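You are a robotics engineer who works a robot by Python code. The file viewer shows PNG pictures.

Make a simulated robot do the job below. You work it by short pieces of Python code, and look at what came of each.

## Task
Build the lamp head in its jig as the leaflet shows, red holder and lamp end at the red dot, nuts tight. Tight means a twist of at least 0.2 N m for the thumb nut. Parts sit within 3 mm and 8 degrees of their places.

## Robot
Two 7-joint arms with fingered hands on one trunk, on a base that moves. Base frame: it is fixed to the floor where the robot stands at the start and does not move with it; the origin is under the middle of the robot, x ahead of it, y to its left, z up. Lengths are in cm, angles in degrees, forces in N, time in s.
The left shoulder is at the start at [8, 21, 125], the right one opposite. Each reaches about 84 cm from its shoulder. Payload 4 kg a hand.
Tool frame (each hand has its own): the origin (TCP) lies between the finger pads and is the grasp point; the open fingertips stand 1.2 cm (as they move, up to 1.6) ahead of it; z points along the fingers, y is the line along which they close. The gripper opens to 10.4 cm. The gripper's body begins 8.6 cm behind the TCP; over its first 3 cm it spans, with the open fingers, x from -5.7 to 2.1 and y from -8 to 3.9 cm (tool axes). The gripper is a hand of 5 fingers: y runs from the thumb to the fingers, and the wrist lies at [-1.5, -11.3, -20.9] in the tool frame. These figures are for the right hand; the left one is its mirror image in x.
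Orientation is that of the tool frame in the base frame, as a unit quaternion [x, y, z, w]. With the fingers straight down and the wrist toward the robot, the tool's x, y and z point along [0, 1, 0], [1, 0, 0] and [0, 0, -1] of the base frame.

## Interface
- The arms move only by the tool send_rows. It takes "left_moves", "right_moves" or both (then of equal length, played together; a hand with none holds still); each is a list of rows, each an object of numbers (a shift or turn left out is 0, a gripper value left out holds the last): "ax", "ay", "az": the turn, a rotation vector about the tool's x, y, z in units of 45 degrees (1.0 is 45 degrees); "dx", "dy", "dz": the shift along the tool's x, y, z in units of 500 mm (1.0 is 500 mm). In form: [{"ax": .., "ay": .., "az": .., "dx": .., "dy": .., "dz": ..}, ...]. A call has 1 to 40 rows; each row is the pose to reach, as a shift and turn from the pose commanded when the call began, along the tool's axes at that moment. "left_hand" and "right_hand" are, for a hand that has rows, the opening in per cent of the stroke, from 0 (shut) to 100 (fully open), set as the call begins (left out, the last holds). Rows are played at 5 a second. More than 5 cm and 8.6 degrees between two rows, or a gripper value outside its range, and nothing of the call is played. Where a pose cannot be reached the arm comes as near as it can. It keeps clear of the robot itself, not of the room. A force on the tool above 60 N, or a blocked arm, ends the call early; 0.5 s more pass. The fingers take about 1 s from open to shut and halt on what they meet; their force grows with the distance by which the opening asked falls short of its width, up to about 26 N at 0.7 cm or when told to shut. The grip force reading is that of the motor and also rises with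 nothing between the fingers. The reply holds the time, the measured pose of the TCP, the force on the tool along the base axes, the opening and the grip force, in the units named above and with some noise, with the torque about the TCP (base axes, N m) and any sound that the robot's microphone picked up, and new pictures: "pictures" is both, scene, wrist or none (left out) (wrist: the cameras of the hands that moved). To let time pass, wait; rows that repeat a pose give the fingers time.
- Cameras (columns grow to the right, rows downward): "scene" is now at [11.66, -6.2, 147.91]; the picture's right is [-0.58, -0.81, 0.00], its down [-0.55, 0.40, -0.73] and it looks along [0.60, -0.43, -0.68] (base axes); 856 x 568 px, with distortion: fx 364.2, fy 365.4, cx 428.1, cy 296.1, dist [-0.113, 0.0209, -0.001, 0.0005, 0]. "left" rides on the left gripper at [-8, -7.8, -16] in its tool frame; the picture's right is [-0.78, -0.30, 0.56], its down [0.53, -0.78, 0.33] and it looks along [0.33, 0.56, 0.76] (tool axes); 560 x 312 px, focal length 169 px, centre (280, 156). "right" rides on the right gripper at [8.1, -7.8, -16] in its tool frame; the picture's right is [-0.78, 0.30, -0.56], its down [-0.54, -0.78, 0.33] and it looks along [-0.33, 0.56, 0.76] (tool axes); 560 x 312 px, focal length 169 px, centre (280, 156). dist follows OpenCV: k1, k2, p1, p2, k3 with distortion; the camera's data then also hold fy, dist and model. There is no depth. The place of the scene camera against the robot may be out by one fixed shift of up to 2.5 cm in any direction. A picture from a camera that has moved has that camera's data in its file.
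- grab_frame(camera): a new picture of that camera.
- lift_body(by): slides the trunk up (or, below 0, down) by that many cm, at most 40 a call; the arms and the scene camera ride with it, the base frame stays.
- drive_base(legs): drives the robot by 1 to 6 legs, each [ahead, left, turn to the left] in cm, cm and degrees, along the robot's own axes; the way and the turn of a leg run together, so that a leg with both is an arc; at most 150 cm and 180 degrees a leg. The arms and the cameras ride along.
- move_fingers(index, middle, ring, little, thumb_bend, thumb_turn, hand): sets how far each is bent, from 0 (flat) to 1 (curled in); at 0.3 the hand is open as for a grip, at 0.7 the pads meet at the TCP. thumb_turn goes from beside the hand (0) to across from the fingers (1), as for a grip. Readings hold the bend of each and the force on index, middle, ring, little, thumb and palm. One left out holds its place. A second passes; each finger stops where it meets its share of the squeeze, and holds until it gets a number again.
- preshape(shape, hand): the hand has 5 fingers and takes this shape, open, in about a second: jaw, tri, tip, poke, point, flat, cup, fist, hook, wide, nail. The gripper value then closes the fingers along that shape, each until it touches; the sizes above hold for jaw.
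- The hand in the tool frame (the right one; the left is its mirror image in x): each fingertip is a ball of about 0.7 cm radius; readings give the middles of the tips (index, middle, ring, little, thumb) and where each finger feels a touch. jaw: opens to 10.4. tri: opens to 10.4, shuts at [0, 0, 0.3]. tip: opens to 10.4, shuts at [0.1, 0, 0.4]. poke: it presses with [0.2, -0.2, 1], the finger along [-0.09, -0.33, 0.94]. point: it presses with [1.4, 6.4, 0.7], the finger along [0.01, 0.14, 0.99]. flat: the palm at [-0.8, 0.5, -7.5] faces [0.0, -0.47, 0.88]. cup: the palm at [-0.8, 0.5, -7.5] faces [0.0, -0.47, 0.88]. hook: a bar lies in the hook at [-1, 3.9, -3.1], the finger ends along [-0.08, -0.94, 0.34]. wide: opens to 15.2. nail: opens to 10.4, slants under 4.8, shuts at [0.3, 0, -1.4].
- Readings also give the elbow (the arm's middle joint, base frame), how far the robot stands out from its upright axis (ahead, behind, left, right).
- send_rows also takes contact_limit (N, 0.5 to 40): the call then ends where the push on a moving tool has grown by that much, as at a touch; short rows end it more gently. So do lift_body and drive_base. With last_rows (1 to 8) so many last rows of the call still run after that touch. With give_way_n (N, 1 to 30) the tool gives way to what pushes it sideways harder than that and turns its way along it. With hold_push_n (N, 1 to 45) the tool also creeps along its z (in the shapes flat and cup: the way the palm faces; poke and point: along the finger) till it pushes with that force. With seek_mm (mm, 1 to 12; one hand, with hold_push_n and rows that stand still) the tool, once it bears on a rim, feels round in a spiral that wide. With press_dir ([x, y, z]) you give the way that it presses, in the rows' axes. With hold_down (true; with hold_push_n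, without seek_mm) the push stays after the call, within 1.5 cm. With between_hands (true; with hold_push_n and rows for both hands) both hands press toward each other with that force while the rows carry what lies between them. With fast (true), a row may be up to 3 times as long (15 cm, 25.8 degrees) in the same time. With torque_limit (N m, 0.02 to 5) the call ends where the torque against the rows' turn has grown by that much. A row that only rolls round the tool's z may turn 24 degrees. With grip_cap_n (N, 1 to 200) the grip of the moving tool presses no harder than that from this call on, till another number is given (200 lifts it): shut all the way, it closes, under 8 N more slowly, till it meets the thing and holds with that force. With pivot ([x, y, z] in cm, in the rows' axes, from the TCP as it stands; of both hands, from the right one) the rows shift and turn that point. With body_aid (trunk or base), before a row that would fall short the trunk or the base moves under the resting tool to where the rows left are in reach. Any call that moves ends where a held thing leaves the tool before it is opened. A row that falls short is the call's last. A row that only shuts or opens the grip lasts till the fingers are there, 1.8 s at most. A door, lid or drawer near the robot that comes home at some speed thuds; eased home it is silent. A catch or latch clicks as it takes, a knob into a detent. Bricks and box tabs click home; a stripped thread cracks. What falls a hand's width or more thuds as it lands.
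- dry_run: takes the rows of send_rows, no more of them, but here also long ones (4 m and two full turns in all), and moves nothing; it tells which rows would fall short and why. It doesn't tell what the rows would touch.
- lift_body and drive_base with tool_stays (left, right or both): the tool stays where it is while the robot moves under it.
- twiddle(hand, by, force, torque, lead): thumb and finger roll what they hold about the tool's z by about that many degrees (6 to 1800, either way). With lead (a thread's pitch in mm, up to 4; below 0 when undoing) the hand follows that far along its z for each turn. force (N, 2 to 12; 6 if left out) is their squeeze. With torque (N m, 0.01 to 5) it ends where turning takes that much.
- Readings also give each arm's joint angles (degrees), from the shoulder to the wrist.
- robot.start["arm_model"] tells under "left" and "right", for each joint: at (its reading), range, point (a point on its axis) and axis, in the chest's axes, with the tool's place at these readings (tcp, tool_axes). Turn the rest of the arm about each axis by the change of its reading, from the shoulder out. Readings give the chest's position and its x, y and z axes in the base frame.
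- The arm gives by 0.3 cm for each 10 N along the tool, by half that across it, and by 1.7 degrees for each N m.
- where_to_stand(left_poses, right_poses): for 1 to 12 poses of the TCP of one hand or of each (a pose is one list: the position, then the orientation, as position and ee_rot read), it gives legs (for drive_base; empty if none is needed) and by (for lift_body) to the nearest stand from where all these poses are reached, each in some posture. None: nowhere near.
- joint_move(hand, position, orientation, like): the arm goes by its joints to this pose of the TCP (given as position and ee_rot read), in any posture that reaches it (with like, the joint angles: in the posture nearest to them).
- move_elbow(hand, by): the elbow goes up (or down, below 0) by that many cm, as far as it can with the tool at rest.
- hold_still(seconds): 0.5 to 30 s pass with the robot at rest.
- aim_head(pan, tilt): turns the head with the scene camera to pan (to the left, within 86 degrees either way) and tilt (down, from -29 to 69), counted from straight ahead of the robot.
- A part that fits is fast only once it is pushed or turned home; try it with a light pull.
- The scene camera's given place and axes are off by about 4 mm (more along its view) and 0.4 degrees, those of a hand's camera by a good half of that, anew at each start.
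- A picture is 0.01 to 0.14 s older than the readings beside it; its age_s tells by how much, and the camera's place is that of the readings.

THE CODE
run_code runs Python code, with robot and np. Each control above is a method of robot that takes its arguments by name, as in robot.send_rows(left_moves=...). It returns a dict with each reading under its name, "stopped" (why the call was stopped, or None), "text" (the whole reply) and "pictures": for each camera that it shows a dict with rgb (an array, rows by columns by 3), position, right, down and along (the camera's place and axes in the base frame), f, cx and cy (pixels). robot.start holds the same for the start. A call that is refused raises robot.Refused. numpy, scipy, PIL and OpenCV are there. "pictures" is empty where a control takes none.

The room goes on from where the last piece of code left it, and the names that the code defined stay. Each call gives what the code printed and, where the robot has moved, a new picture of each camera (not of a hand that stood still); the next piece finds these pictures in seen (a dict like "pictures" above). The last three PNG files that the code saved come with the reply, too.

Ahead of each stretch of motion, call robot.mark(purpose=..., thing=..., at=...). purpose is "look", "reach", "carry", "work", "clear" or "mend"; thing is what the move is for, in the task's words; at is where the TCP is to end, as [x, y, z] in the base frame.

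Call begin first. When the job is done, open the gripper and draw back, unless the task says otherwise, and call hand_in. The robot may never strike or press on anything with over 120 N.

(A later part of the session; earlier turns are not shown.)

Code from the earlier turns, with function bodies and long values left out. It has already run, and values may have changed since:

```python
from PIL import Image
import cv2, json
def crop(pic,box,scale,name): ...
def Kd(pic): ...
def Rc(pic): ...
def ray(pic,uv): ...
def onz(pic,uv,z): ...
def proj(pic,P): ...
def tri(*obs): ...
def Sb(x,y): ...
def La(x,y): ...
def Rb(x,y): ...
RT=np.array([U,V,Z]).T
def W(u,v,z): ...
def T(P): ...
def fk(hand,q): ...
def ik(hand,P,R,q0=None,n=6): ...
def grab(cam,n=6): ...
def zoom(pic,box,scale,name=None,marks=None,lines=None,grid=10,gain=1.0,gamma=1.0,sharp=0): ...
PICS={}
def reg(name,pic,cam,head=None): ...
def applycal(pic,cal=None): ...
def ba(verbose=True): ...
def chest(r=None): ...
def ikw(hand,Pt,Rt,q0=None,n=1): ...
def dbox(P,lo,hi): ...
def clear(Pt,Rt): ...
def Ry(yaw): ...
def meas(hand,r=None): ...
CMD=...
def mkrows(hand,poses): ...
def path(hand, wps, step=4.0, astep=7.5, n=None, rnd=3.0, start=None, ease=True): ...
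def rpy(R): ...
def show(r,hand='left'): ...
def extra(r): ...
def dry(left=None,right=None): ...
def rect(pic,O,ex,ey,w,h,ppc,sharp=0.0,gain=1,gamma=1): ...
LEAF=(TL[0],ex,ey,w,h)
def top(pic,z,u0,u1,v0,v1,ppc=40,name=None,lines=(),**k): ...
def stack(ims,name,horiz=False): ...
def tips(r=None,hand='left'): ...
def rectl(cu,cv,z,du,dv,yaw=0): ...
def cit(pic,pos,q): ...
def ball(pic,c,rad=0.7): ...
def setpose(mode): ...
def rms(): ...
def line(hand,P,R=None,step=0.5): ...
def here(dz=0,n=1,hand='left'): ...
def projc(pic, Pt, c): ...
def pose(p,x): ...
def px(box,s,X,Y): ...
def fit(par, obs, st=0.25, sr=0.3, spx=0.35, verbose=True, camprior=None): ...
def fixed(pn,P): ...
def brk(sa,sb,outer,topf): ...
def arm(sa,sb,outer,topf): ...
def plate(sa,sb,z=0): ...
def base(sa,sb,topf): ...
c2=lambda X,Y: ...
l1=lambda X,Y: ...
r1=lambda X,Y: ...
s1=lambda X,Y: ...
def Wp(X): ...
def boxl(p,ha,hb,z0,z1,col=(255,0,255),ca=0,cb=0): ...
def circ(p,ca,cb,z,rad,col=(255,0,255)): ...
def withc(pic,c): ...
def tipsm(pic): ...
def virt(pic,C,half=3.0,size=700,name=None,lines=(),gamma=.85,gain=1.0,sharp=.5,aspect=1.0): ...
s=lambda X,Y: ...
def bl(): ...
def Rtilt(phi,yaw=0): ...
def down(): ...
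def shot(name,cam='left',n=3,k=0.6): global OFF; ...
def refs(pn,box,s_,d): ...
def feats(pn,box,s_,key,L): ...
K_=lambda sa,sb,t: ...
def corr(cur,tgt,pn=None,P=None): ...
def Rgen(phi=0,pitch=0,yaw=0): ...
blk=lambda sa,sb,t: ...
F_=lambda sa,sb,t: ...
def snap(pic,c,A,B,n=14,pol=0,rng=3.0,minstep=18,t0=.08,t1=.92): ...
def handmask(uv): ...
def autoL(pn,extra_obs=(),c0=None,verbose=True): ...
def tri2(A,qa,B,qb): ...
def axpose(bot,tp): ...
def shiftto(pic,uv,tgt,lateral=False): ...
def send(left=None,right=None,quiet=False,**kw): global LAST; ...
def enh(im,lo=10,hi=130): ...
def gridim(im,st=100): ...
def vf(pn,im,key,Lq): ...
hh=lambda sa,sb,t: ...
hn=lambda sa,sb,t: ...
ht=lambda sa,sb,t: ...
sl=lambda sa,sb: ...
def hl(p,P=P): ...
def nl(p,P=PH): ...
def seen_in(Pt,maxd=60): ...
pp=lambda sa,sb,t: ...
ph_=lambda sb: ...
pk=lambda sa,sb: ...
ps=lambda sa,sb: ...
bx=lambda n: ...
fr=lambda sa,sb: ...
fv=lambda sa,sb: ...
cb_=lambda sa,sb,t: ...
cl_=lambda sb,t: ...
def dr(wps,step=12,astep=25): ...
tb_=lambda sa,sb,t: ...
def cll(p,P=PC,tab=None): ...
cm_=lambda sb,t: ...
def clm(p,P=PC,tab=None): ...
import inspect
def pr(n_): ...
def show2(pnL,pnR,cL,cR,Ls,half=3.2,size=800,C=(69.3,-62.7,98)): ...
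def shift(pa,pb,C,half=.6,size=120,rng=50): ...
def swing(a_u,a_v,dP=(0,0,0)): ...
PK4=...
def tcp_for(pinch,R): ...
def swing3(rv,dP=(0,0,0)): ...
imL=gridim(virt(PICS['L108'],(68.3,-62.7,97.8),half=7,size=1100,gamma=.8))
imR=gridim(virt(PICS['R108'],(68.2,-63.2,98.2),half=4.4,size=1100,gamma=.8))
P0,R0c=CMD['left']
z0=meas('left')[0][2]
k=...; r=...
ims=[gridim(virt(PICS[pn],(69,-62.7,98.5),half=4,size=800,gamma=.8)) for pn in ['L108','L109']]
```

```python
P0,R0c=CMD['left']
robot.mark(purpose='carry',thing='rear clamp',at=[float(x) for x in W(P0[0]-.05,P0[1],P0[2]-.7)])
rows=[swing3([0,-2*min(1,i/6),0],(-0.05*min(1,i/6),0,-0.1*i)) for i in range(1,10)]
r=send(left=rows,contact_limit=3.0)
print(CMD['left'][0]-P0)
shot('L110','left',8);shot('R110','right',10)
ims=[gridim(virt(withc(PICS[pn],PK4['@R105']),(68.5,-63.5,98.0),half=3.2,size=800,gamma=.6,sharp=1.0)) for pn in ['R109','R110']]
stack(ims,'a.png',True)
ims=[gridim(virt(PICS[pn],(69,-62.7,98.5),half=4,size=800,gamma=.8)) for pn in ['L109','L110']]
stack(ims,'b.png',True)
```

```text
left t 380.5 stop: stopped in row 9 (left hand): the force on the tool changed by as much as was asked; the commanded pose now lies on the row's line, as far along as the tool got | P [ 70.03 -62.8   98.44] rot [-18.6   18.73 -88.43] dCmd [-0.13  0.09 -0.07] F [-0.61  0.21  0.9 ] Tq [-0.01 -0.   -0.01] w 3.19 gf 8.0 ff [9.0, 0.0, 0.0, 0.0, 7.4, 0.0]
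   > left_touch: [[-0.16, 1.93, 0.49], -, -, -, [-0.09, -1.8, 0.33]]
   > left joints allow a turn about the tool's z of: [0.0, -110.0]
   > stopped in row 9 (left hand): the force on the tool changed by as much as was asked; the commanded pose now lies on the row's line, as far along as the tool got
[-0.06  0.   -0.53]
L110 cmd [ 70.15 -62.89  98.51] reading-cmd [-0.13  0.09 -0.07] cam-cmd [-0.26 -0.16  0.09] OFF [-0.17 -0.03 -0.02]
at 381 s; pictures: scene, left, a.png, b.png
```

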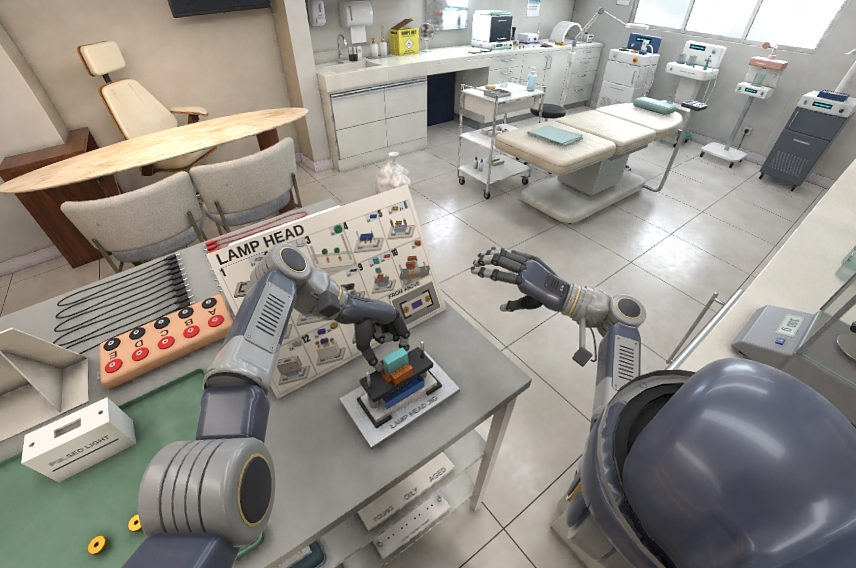

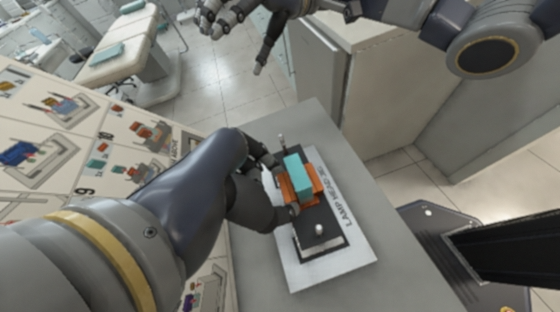

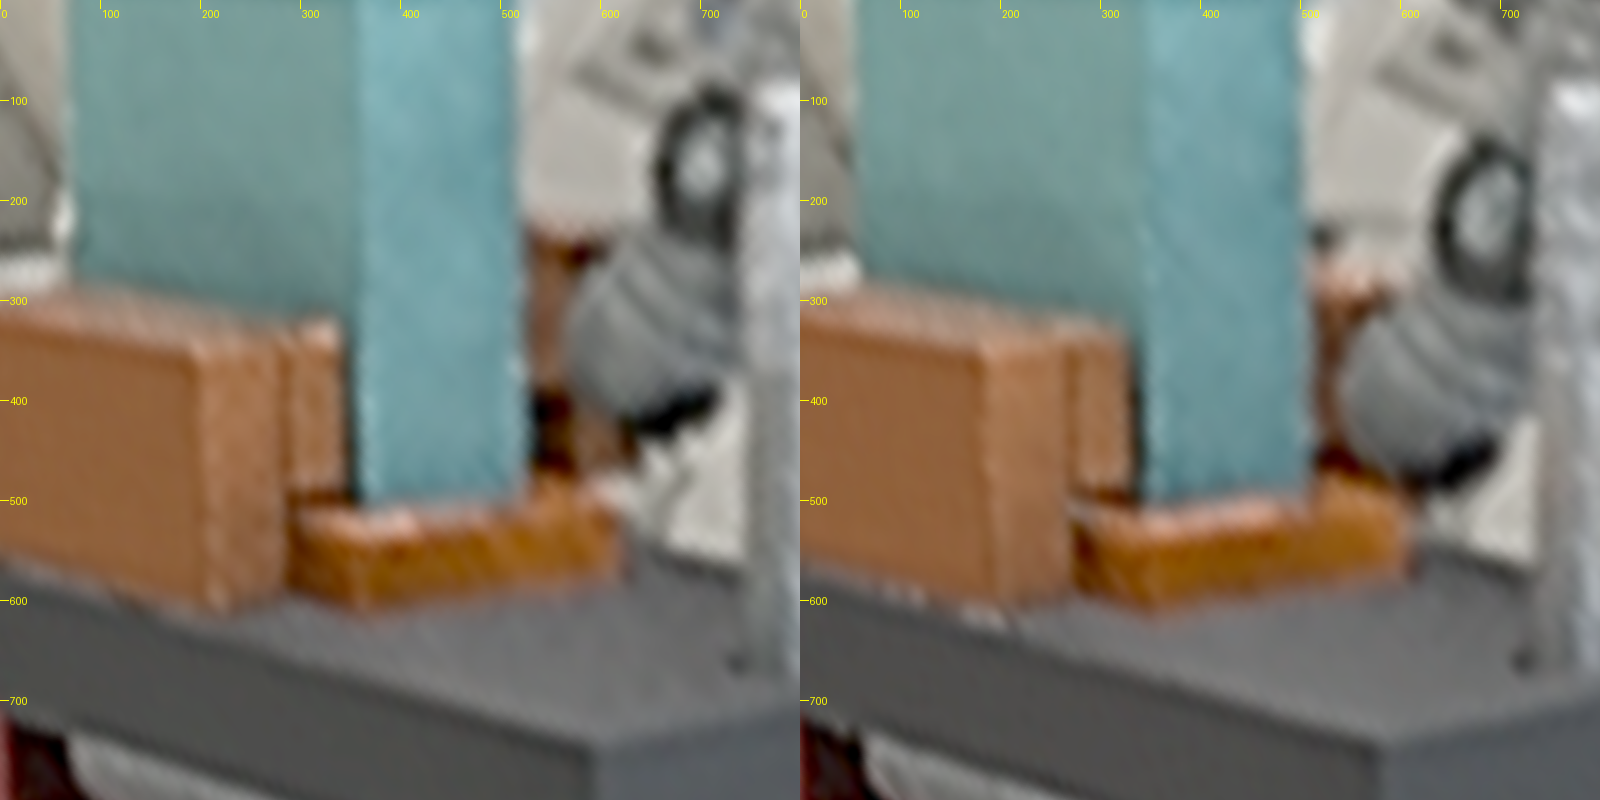

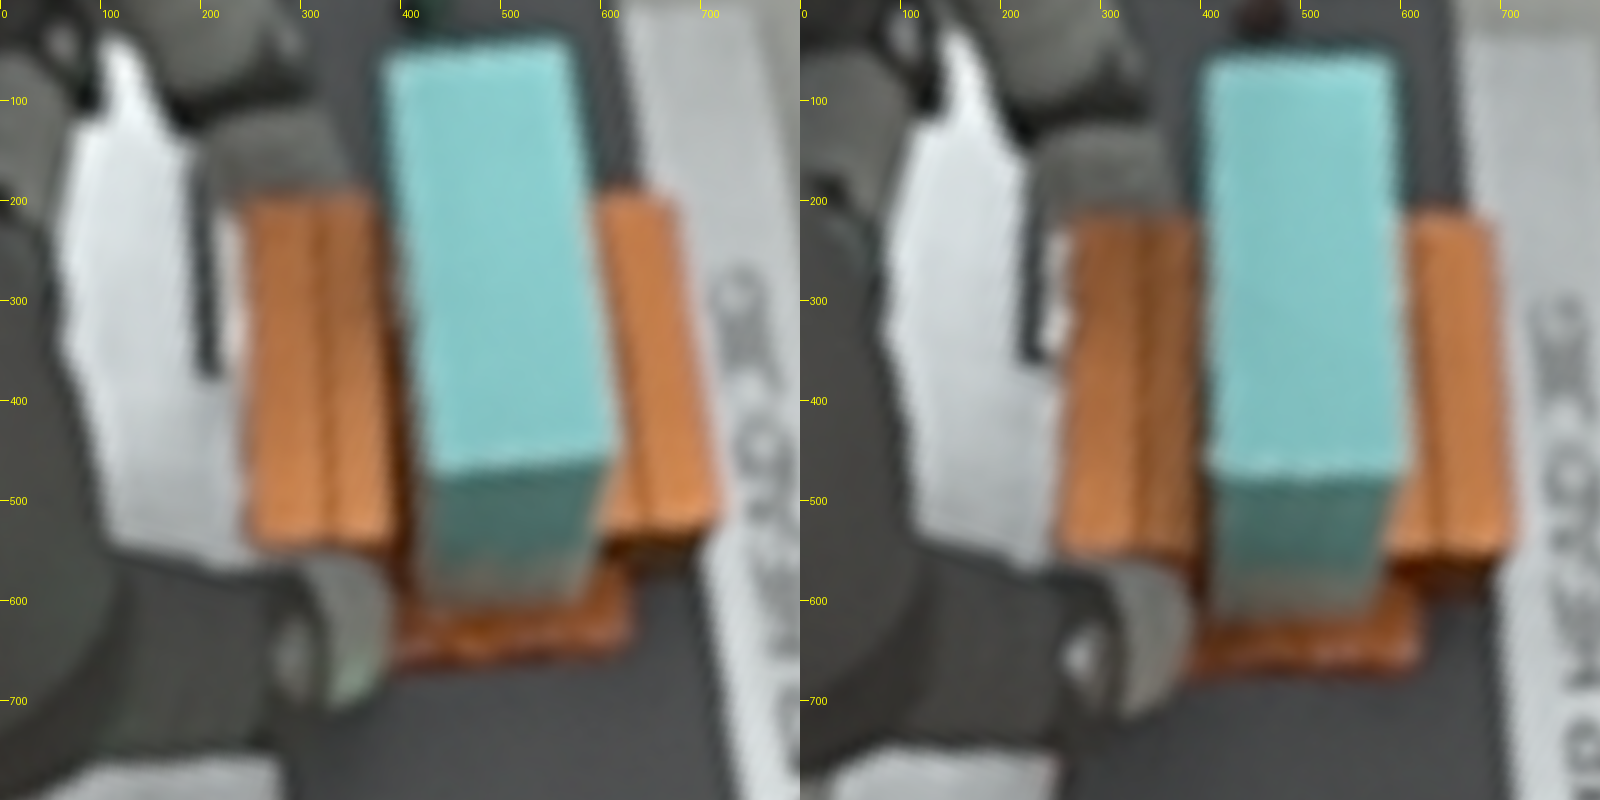

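```python
P0,R0c=CMD['left']
robot.mark(purpose='clear',thing='rear clamp',at=[float(x) for x in W(P0[0],P0[1],P0[2]+1.8)])
r=send(left=here(0,2)+here(.3,1)+here(.9,1)+here(1.8,1),left_hand=46)
shot('L111','left',8);shot('R111','right',10)
Ls=clm([69.83,-62.66,96.75,0,0,0])+cll([66.22,-62.66,96.75,0,0,0])
ims=[gridim(virt(withc(PICS['R111'],PK4['@R105']),(68.5,-63.5,98.0),half=3.2,size=800,gamma=.6,sharp=1.0,lines=l)) for l in ((),Ls)]
stack(ims,'a.png',True)
ims=[gridim(virt(PICS[pn],(68.3,-62.7,98.5),half=4,size=800,gamma=.8)) for pn in ['L111']]
stack(ims,'b.png',True)
```

```text
left t 382.8 stop: None | P [ 70.01 -62.83 100.34] rot [-18.27  18.5  -88.34] dCmd [-0.15  0.06  0.03] F [ 1.15 -0.54 -0.8 ] Tq [-0.01 -0.   -0.01] w 4.77 gf 0.1 ff [0.1, 0.0, 0.0, 0.0, 0.0, 0.0]
   > left joints allow a turn about the tool's z of: [0.0, -110.0]
L111 cmd [ 70.15 -62.89 100.31] reading-cmd [-0.15  0.06  0.03] cam-cmd [-0.16 -0.11 -0.02] OFF [-0.16 -0.03 -0.  ]
at 383 s; pictures: scene, left, a.png, b.png
```

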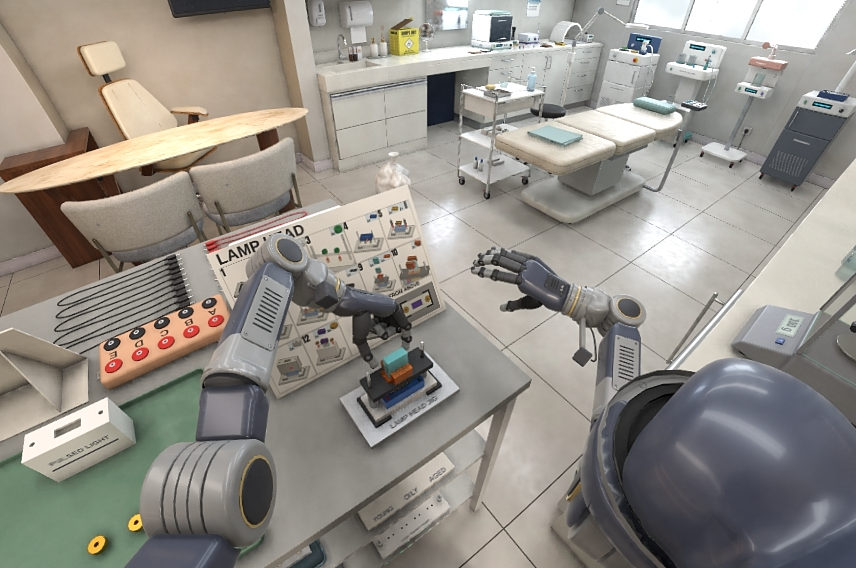

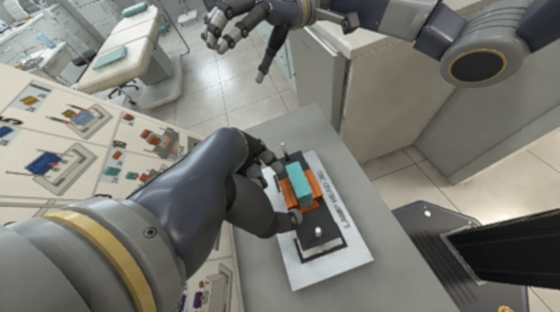

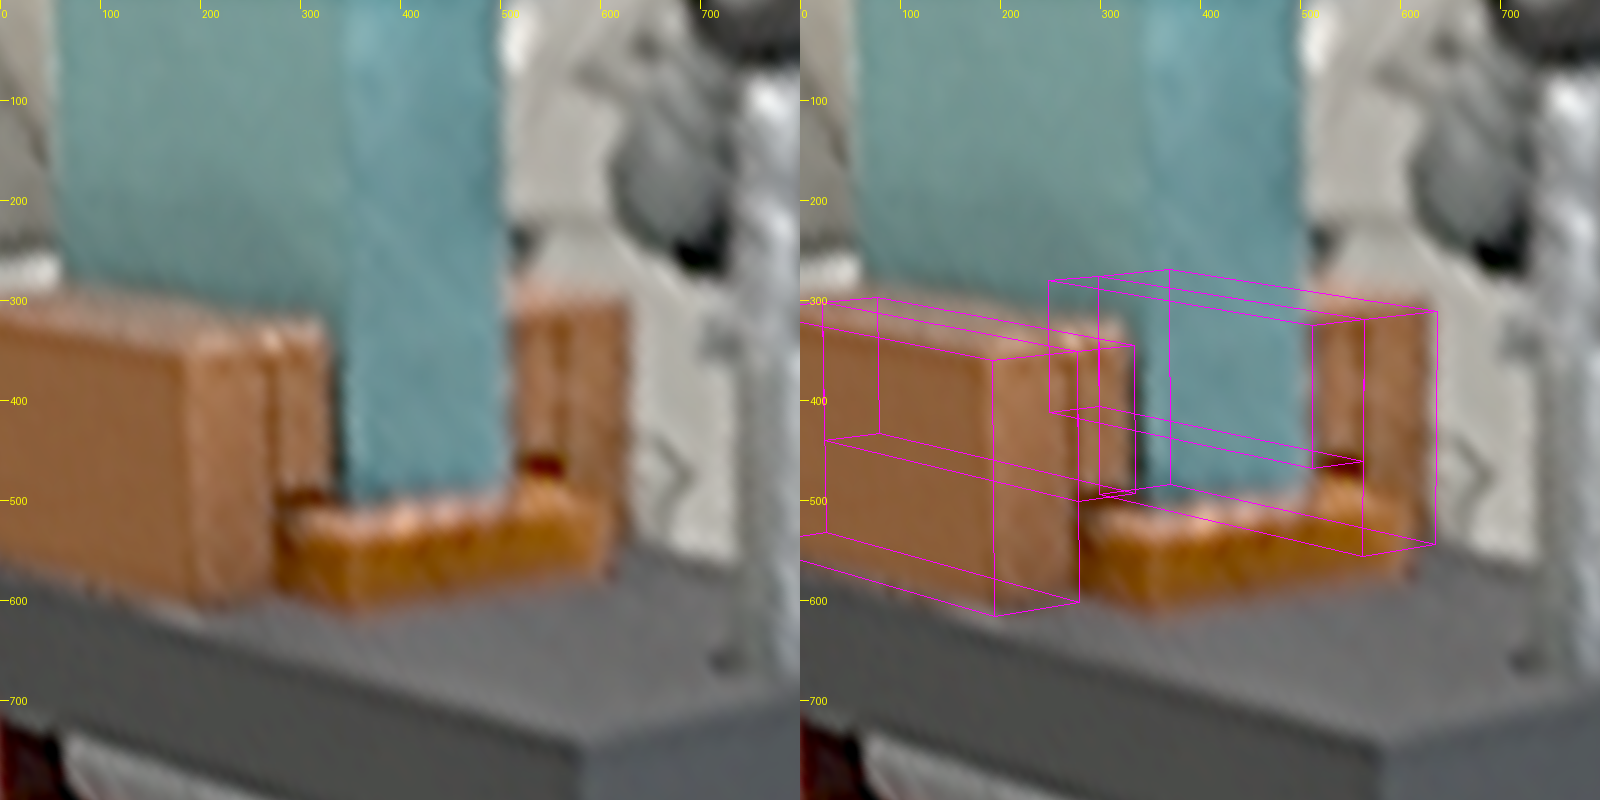

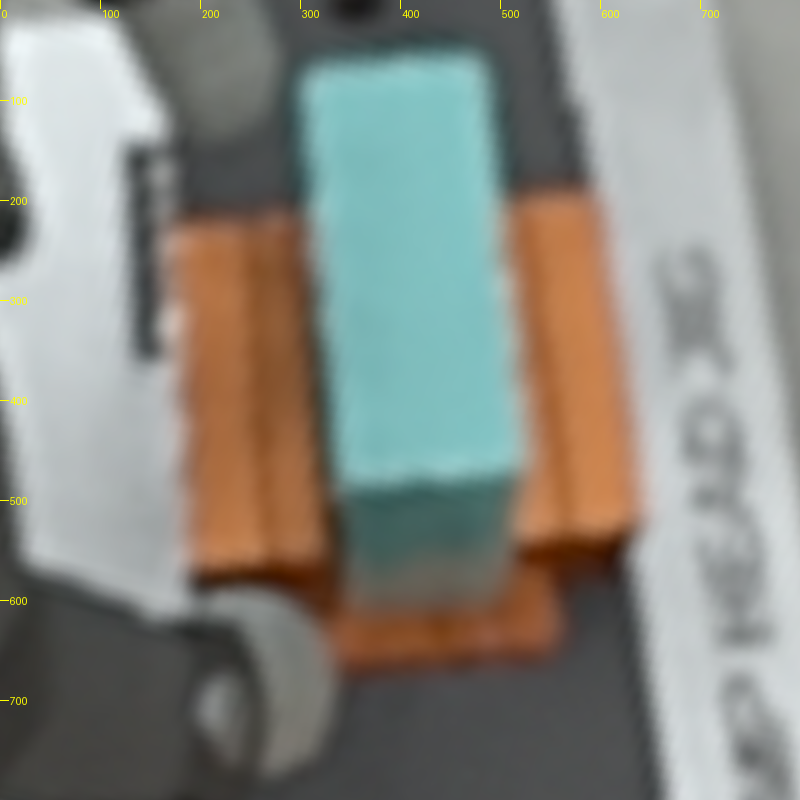

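```python
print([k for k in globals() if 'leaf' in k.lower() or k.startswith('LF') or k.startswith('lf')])
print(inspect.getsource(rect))
for c in [(83,-44,92),(83,-53,92),(86,-76,96)]:
    print(c,[(k,d,tuple(q),tuple(p_)) for k,d,q,p_ in seen_in(c,34)].__repr__().replace('np.float64',''))
print([k for k in PICS if not k[0] in 'LR'])
```

```text
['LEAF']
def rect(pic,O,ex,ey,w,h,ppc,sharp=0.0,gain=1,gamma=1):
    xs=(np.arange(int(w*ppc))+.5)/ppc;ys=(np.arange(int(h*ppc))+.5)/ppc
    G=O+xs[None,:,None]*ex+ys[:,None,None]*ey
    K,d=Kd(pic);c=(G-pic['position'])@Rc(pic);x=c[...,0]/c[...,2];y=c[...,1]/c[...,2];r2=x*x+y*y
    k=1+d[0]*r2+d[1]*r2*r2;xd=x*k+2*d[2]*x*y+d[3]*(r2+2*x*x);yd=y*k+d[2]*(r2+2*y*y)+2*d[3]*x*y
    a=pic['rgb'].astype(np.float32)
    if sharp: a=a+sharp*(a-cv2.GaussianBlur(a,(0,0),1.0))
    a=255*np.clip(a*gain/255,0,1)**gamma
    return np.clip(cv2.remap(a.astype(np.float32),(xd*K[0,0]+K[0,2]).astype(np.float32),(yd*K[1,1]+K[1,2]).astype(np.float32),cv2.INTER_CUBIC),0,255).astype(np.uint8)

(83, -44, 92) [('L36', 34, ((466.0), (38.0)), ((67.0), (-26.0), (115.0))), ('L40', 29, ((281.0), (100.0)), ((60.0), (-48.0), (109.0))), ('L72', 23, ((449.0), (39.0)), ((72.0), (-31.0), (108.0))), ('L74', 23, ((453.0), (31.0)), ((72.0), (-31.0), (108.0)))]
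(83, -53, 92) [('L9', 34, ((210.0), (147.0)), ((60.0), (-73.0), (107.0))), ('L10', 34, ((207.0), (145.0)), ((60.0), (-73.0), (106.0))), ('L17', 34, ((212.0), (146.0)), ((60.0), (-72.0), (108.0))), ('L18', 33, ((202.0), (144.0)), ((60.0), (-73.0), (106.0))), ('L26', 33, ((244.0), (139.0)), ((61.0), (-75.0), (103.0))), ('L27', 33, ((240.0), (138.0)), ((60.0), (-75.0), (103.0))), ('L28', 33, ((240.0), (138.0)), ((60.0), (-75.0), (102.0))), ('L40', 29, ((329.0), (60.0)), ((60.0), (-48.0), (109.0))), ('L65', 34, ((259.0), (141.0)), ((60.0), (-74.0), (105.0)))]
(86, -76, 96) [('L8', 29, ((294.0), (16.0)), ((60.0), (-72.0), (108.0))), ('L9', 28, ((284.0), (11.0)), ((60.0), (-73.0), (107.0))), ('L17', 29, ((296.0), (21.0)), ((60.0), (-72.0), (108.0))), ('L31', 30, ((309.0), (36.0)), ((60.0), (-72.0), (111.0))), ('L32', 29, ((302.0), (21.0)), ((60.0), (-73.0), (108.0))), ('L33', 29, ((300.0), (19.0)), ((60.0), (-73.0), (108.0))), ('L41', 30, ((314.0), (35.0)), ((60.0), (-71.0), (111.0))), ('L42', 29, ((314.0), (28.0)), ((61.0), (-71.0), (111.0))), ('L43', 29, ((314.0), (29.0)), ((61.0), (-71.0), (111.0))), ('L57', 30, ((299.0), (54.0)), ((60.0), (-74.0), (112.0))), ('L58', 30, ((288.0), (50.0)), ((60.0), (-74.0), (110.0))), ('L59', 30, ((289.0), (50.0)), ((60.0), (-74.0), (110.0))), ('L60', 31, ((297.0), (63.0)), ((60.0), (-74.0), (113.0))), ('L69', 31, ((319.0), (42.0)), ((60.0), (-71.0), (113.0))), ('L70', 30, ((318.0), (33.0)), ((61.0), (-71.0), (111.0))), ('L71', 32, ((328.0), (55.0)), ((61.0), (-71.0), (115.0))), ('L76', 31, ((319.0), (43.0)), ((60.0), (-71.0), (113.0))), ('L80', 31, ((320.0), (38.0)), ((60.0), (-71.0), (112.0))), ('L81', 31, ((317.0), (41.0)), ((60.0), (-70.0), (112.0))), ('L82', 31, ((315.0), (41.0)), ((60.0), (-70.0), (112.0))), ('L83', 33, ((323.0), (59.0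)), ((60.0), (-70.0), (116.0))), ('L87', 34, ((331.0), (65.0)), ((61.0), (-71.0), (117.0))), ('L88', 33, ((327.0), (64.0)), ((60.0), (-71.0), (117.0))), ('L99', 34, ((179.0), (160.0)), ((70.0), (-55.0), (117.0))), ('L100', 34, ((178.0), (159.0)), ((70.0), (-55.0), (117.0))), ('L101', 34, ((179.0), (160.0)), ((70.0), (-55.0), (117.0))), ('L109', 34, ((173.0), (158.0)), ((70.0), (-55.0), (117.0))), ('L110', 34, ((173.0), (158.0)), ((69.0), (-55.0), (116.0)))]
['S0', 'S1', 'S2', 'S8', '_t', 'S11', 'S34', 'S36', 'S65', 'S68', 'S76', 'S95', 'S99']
at 383 s; pictures: none, as the robot has not moved
```

```python
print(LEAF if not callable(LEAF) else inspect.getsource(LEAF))
def up(pn,s=2.5): 
    a=PICS[pn]['rgb'];return Image.fromarray(cv2.resize(a,None,fx=s,fy=s,interpolation=cv2.INTER_CUBIC))
up('L40').save('a.png');up('L72').save('b.png');up('L111').save('c.png')
```

```text
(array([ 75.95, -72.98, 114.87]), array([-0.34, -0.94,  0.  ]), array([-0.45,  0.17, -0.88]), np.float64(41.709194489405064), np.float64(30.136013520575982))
at 383 s; pictures: a.png, b.png, c.png
```

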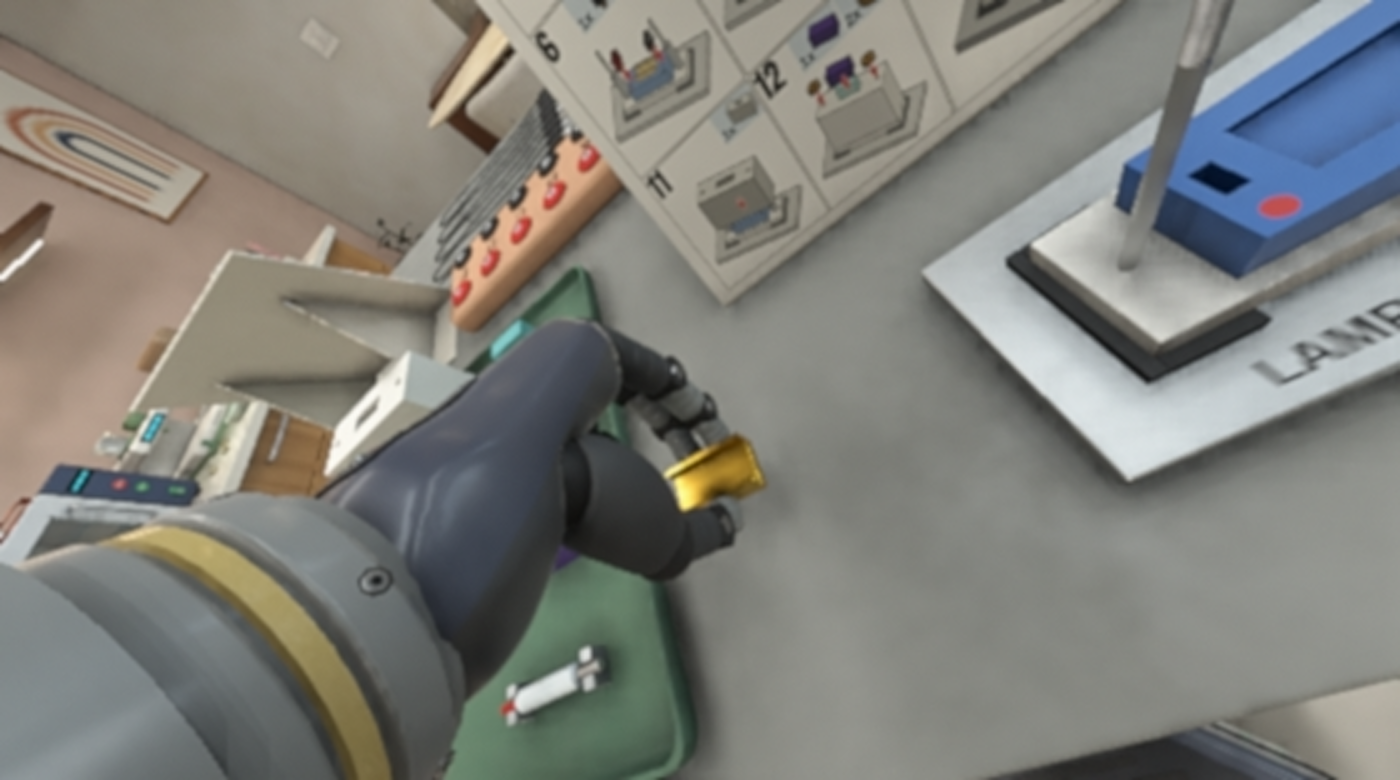

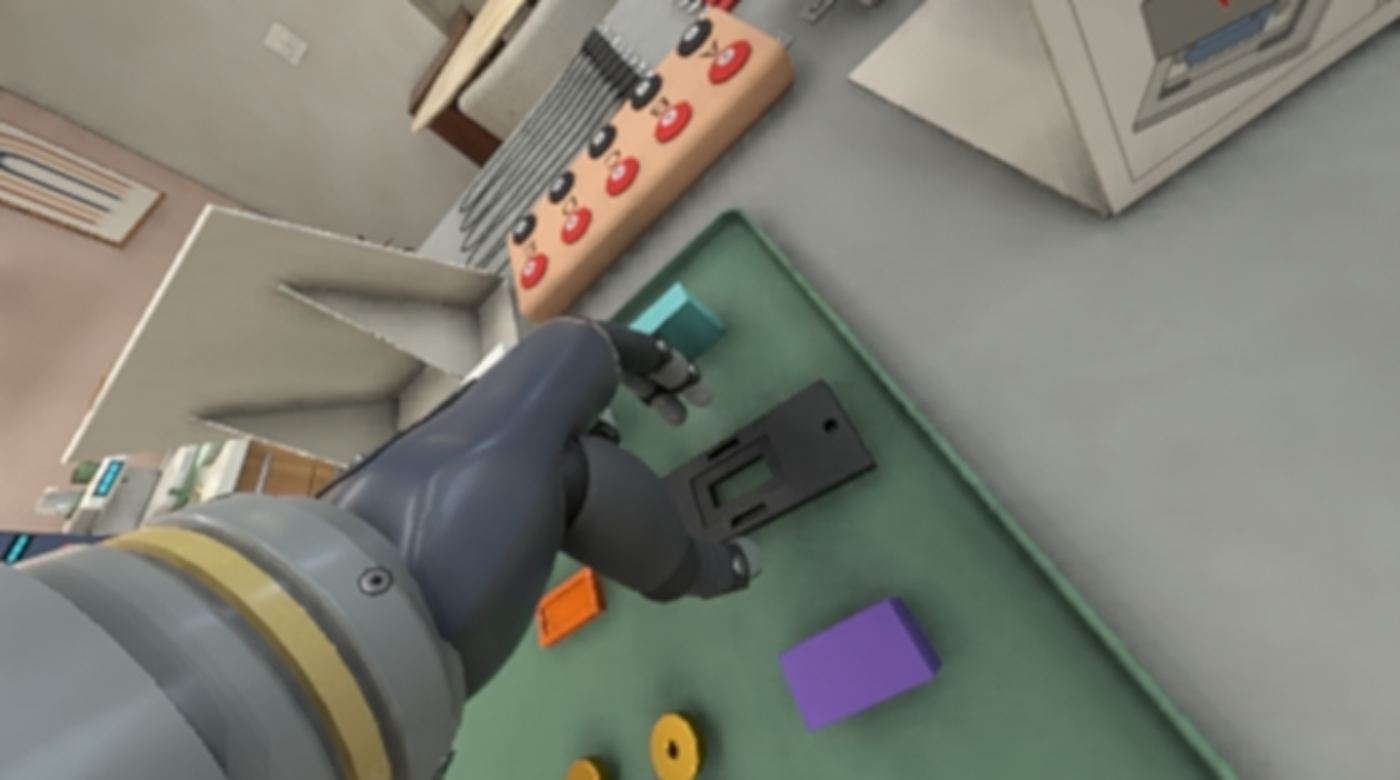

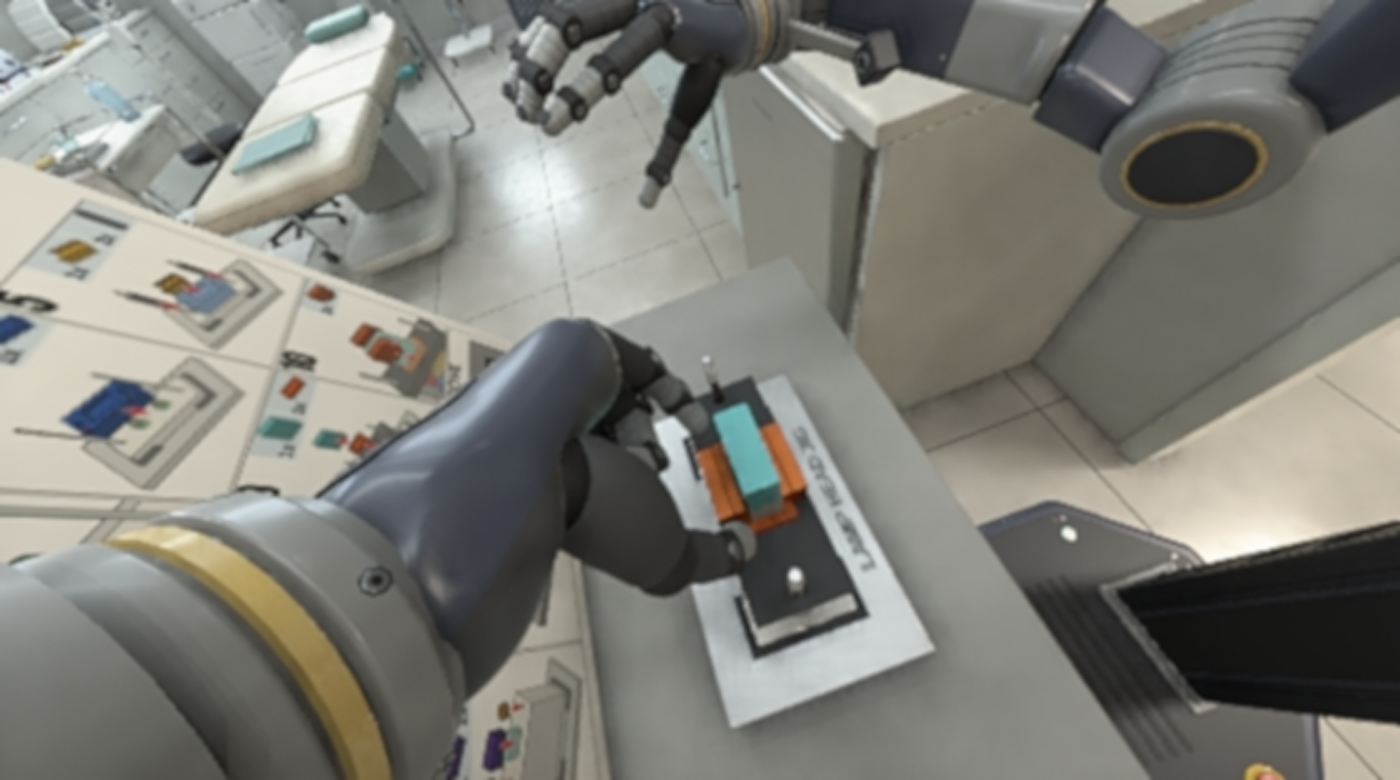

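```python
O_,ex_,ey_,w_,h_=LEAF
ims=[Image.fromarray(rect(PICS['L40'],O_+ey_*19+ex_*-1,ex_,ey_,22,12.5,60,sharp=1,gamma=.8))]
ims.append(Image.fromarray(rect(PICS['L87'],O_+ey_*19+ex_*20,ex_,ey_,22,12.5,60,sharp=1,gamma=.8)))
stack(ims,'a.png')
cv=(90.3,-9.8,96.5)
L=seen_in(cv,45);print([(k,d,[int(x) for x in q],[int(x) for x in p_]) for k,d,q,p_ in L])
```

```text
[('L2', 29, [424, 120], [80, 0, 122]), ('L3', 29, [424, 120], [80, 0, 122]), ('L4', 18, [492, 25], [83, 1, 108]), ('L5', 18, [492, 26], [83, 1, 108]), ('L7', 19, [474, 59], [82, 0, 111]), ('L11', 31, [283, 58], [64, -10, 112]), ('L12', 28, [263, 31], [64, -10, 107]), ('L13', 27, [249, 11], [64, -10, 104]), ('L16', 28, [261, 30], [64, -10, 107]), ('L34', 21, [296, 56], [72, -9, 108]), ('L35', 20, [288, 39], [72, -9, 106]), ('L36', 34, [236, 139], [67, -26, 115]), ('L37', 31, [189, 125], [66, -27, 107]), ('L38', 31, [180, 121], [66, -27, 105]), ('L39', 32, [197, 130], [67, -27, 108]), ('L66', 42, [183, 103], [56, -32, 108]), ('L67', 42, [172, 97], [56, -32, 106]), ('L68', 42, [181, 102], [56, -32, 108]), ('L72', 30, [175, 178], [72, -31, 108]), ('L73', 29, [156, 172], [72, -31, 105]), ('L74', 30, [172, 176], [72, -31, 108]), ('L77', 21, [226, 101], [73, -18, 106]), ('L78', 21, [210, 89], [73, -18, 104]), ('L79', 22, [228, 102], [73, -18, 106]), ('L85', 28, [187, 236], [83, -33, 110]), ('L86', 28, [184, 238], [83, -33, 110]), ('L89', 44, [217, 228], [49, 3, 103]), ('L90', 44, [216, 229], [49, 3, 103])]
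at 383 s; pictures: a.png
```

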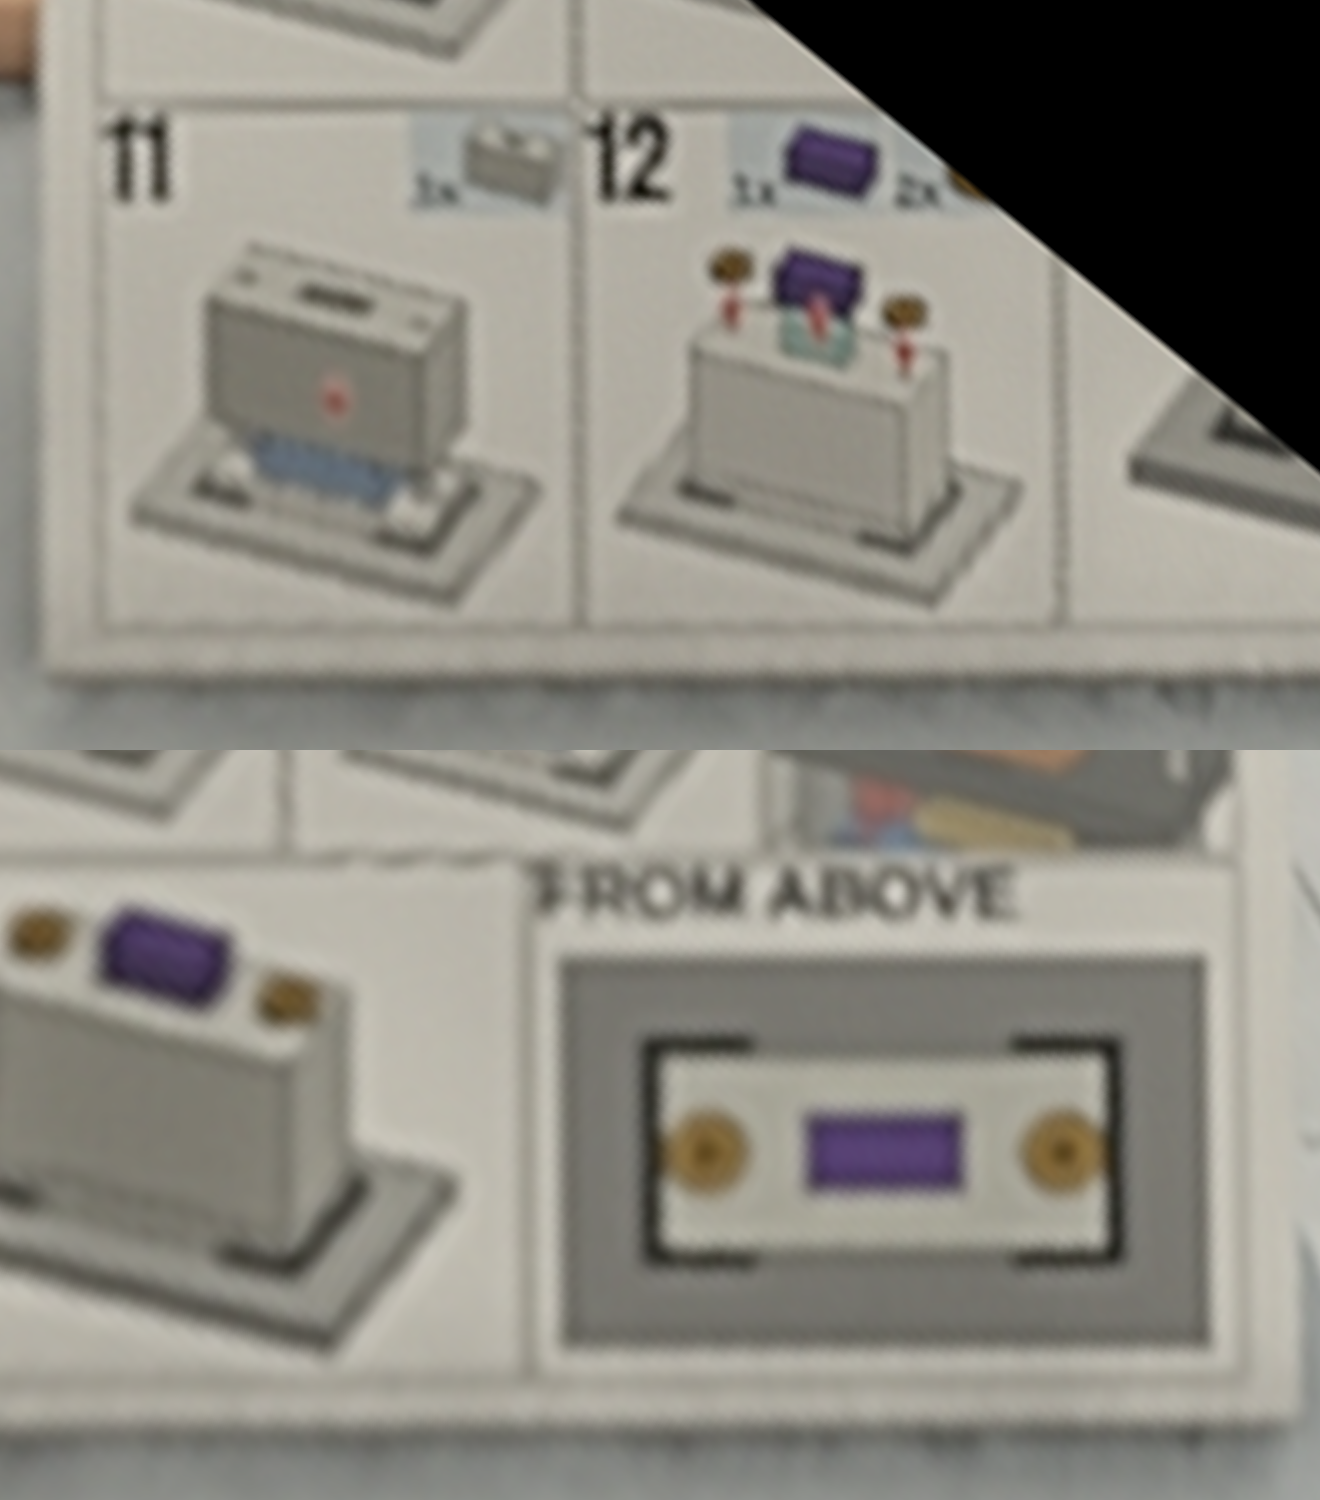

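```python
imsV={}
for pn in ['L3','L7','L35','L79']:
    imsV[pn]=gridim(virt(PICS[pn],(90.3,-9.8,93.5),half=9.5,size=900,gamma=1.3))
stack([imsV['L3'],imsV['L7']],'a.png',True);stack([imsV['L35'],imsV['L79']],'b.png',True)
shot('S111','scene',6)
imsV['S111']=gridim(virt(PICS['S111'],(90.3,-9.8,93.5),half=16,size=1000,gamma=1.3));imsV['S111'].save('c.png')
```

```text
at 383 s; pictures: a.png, b.png, c.png
```

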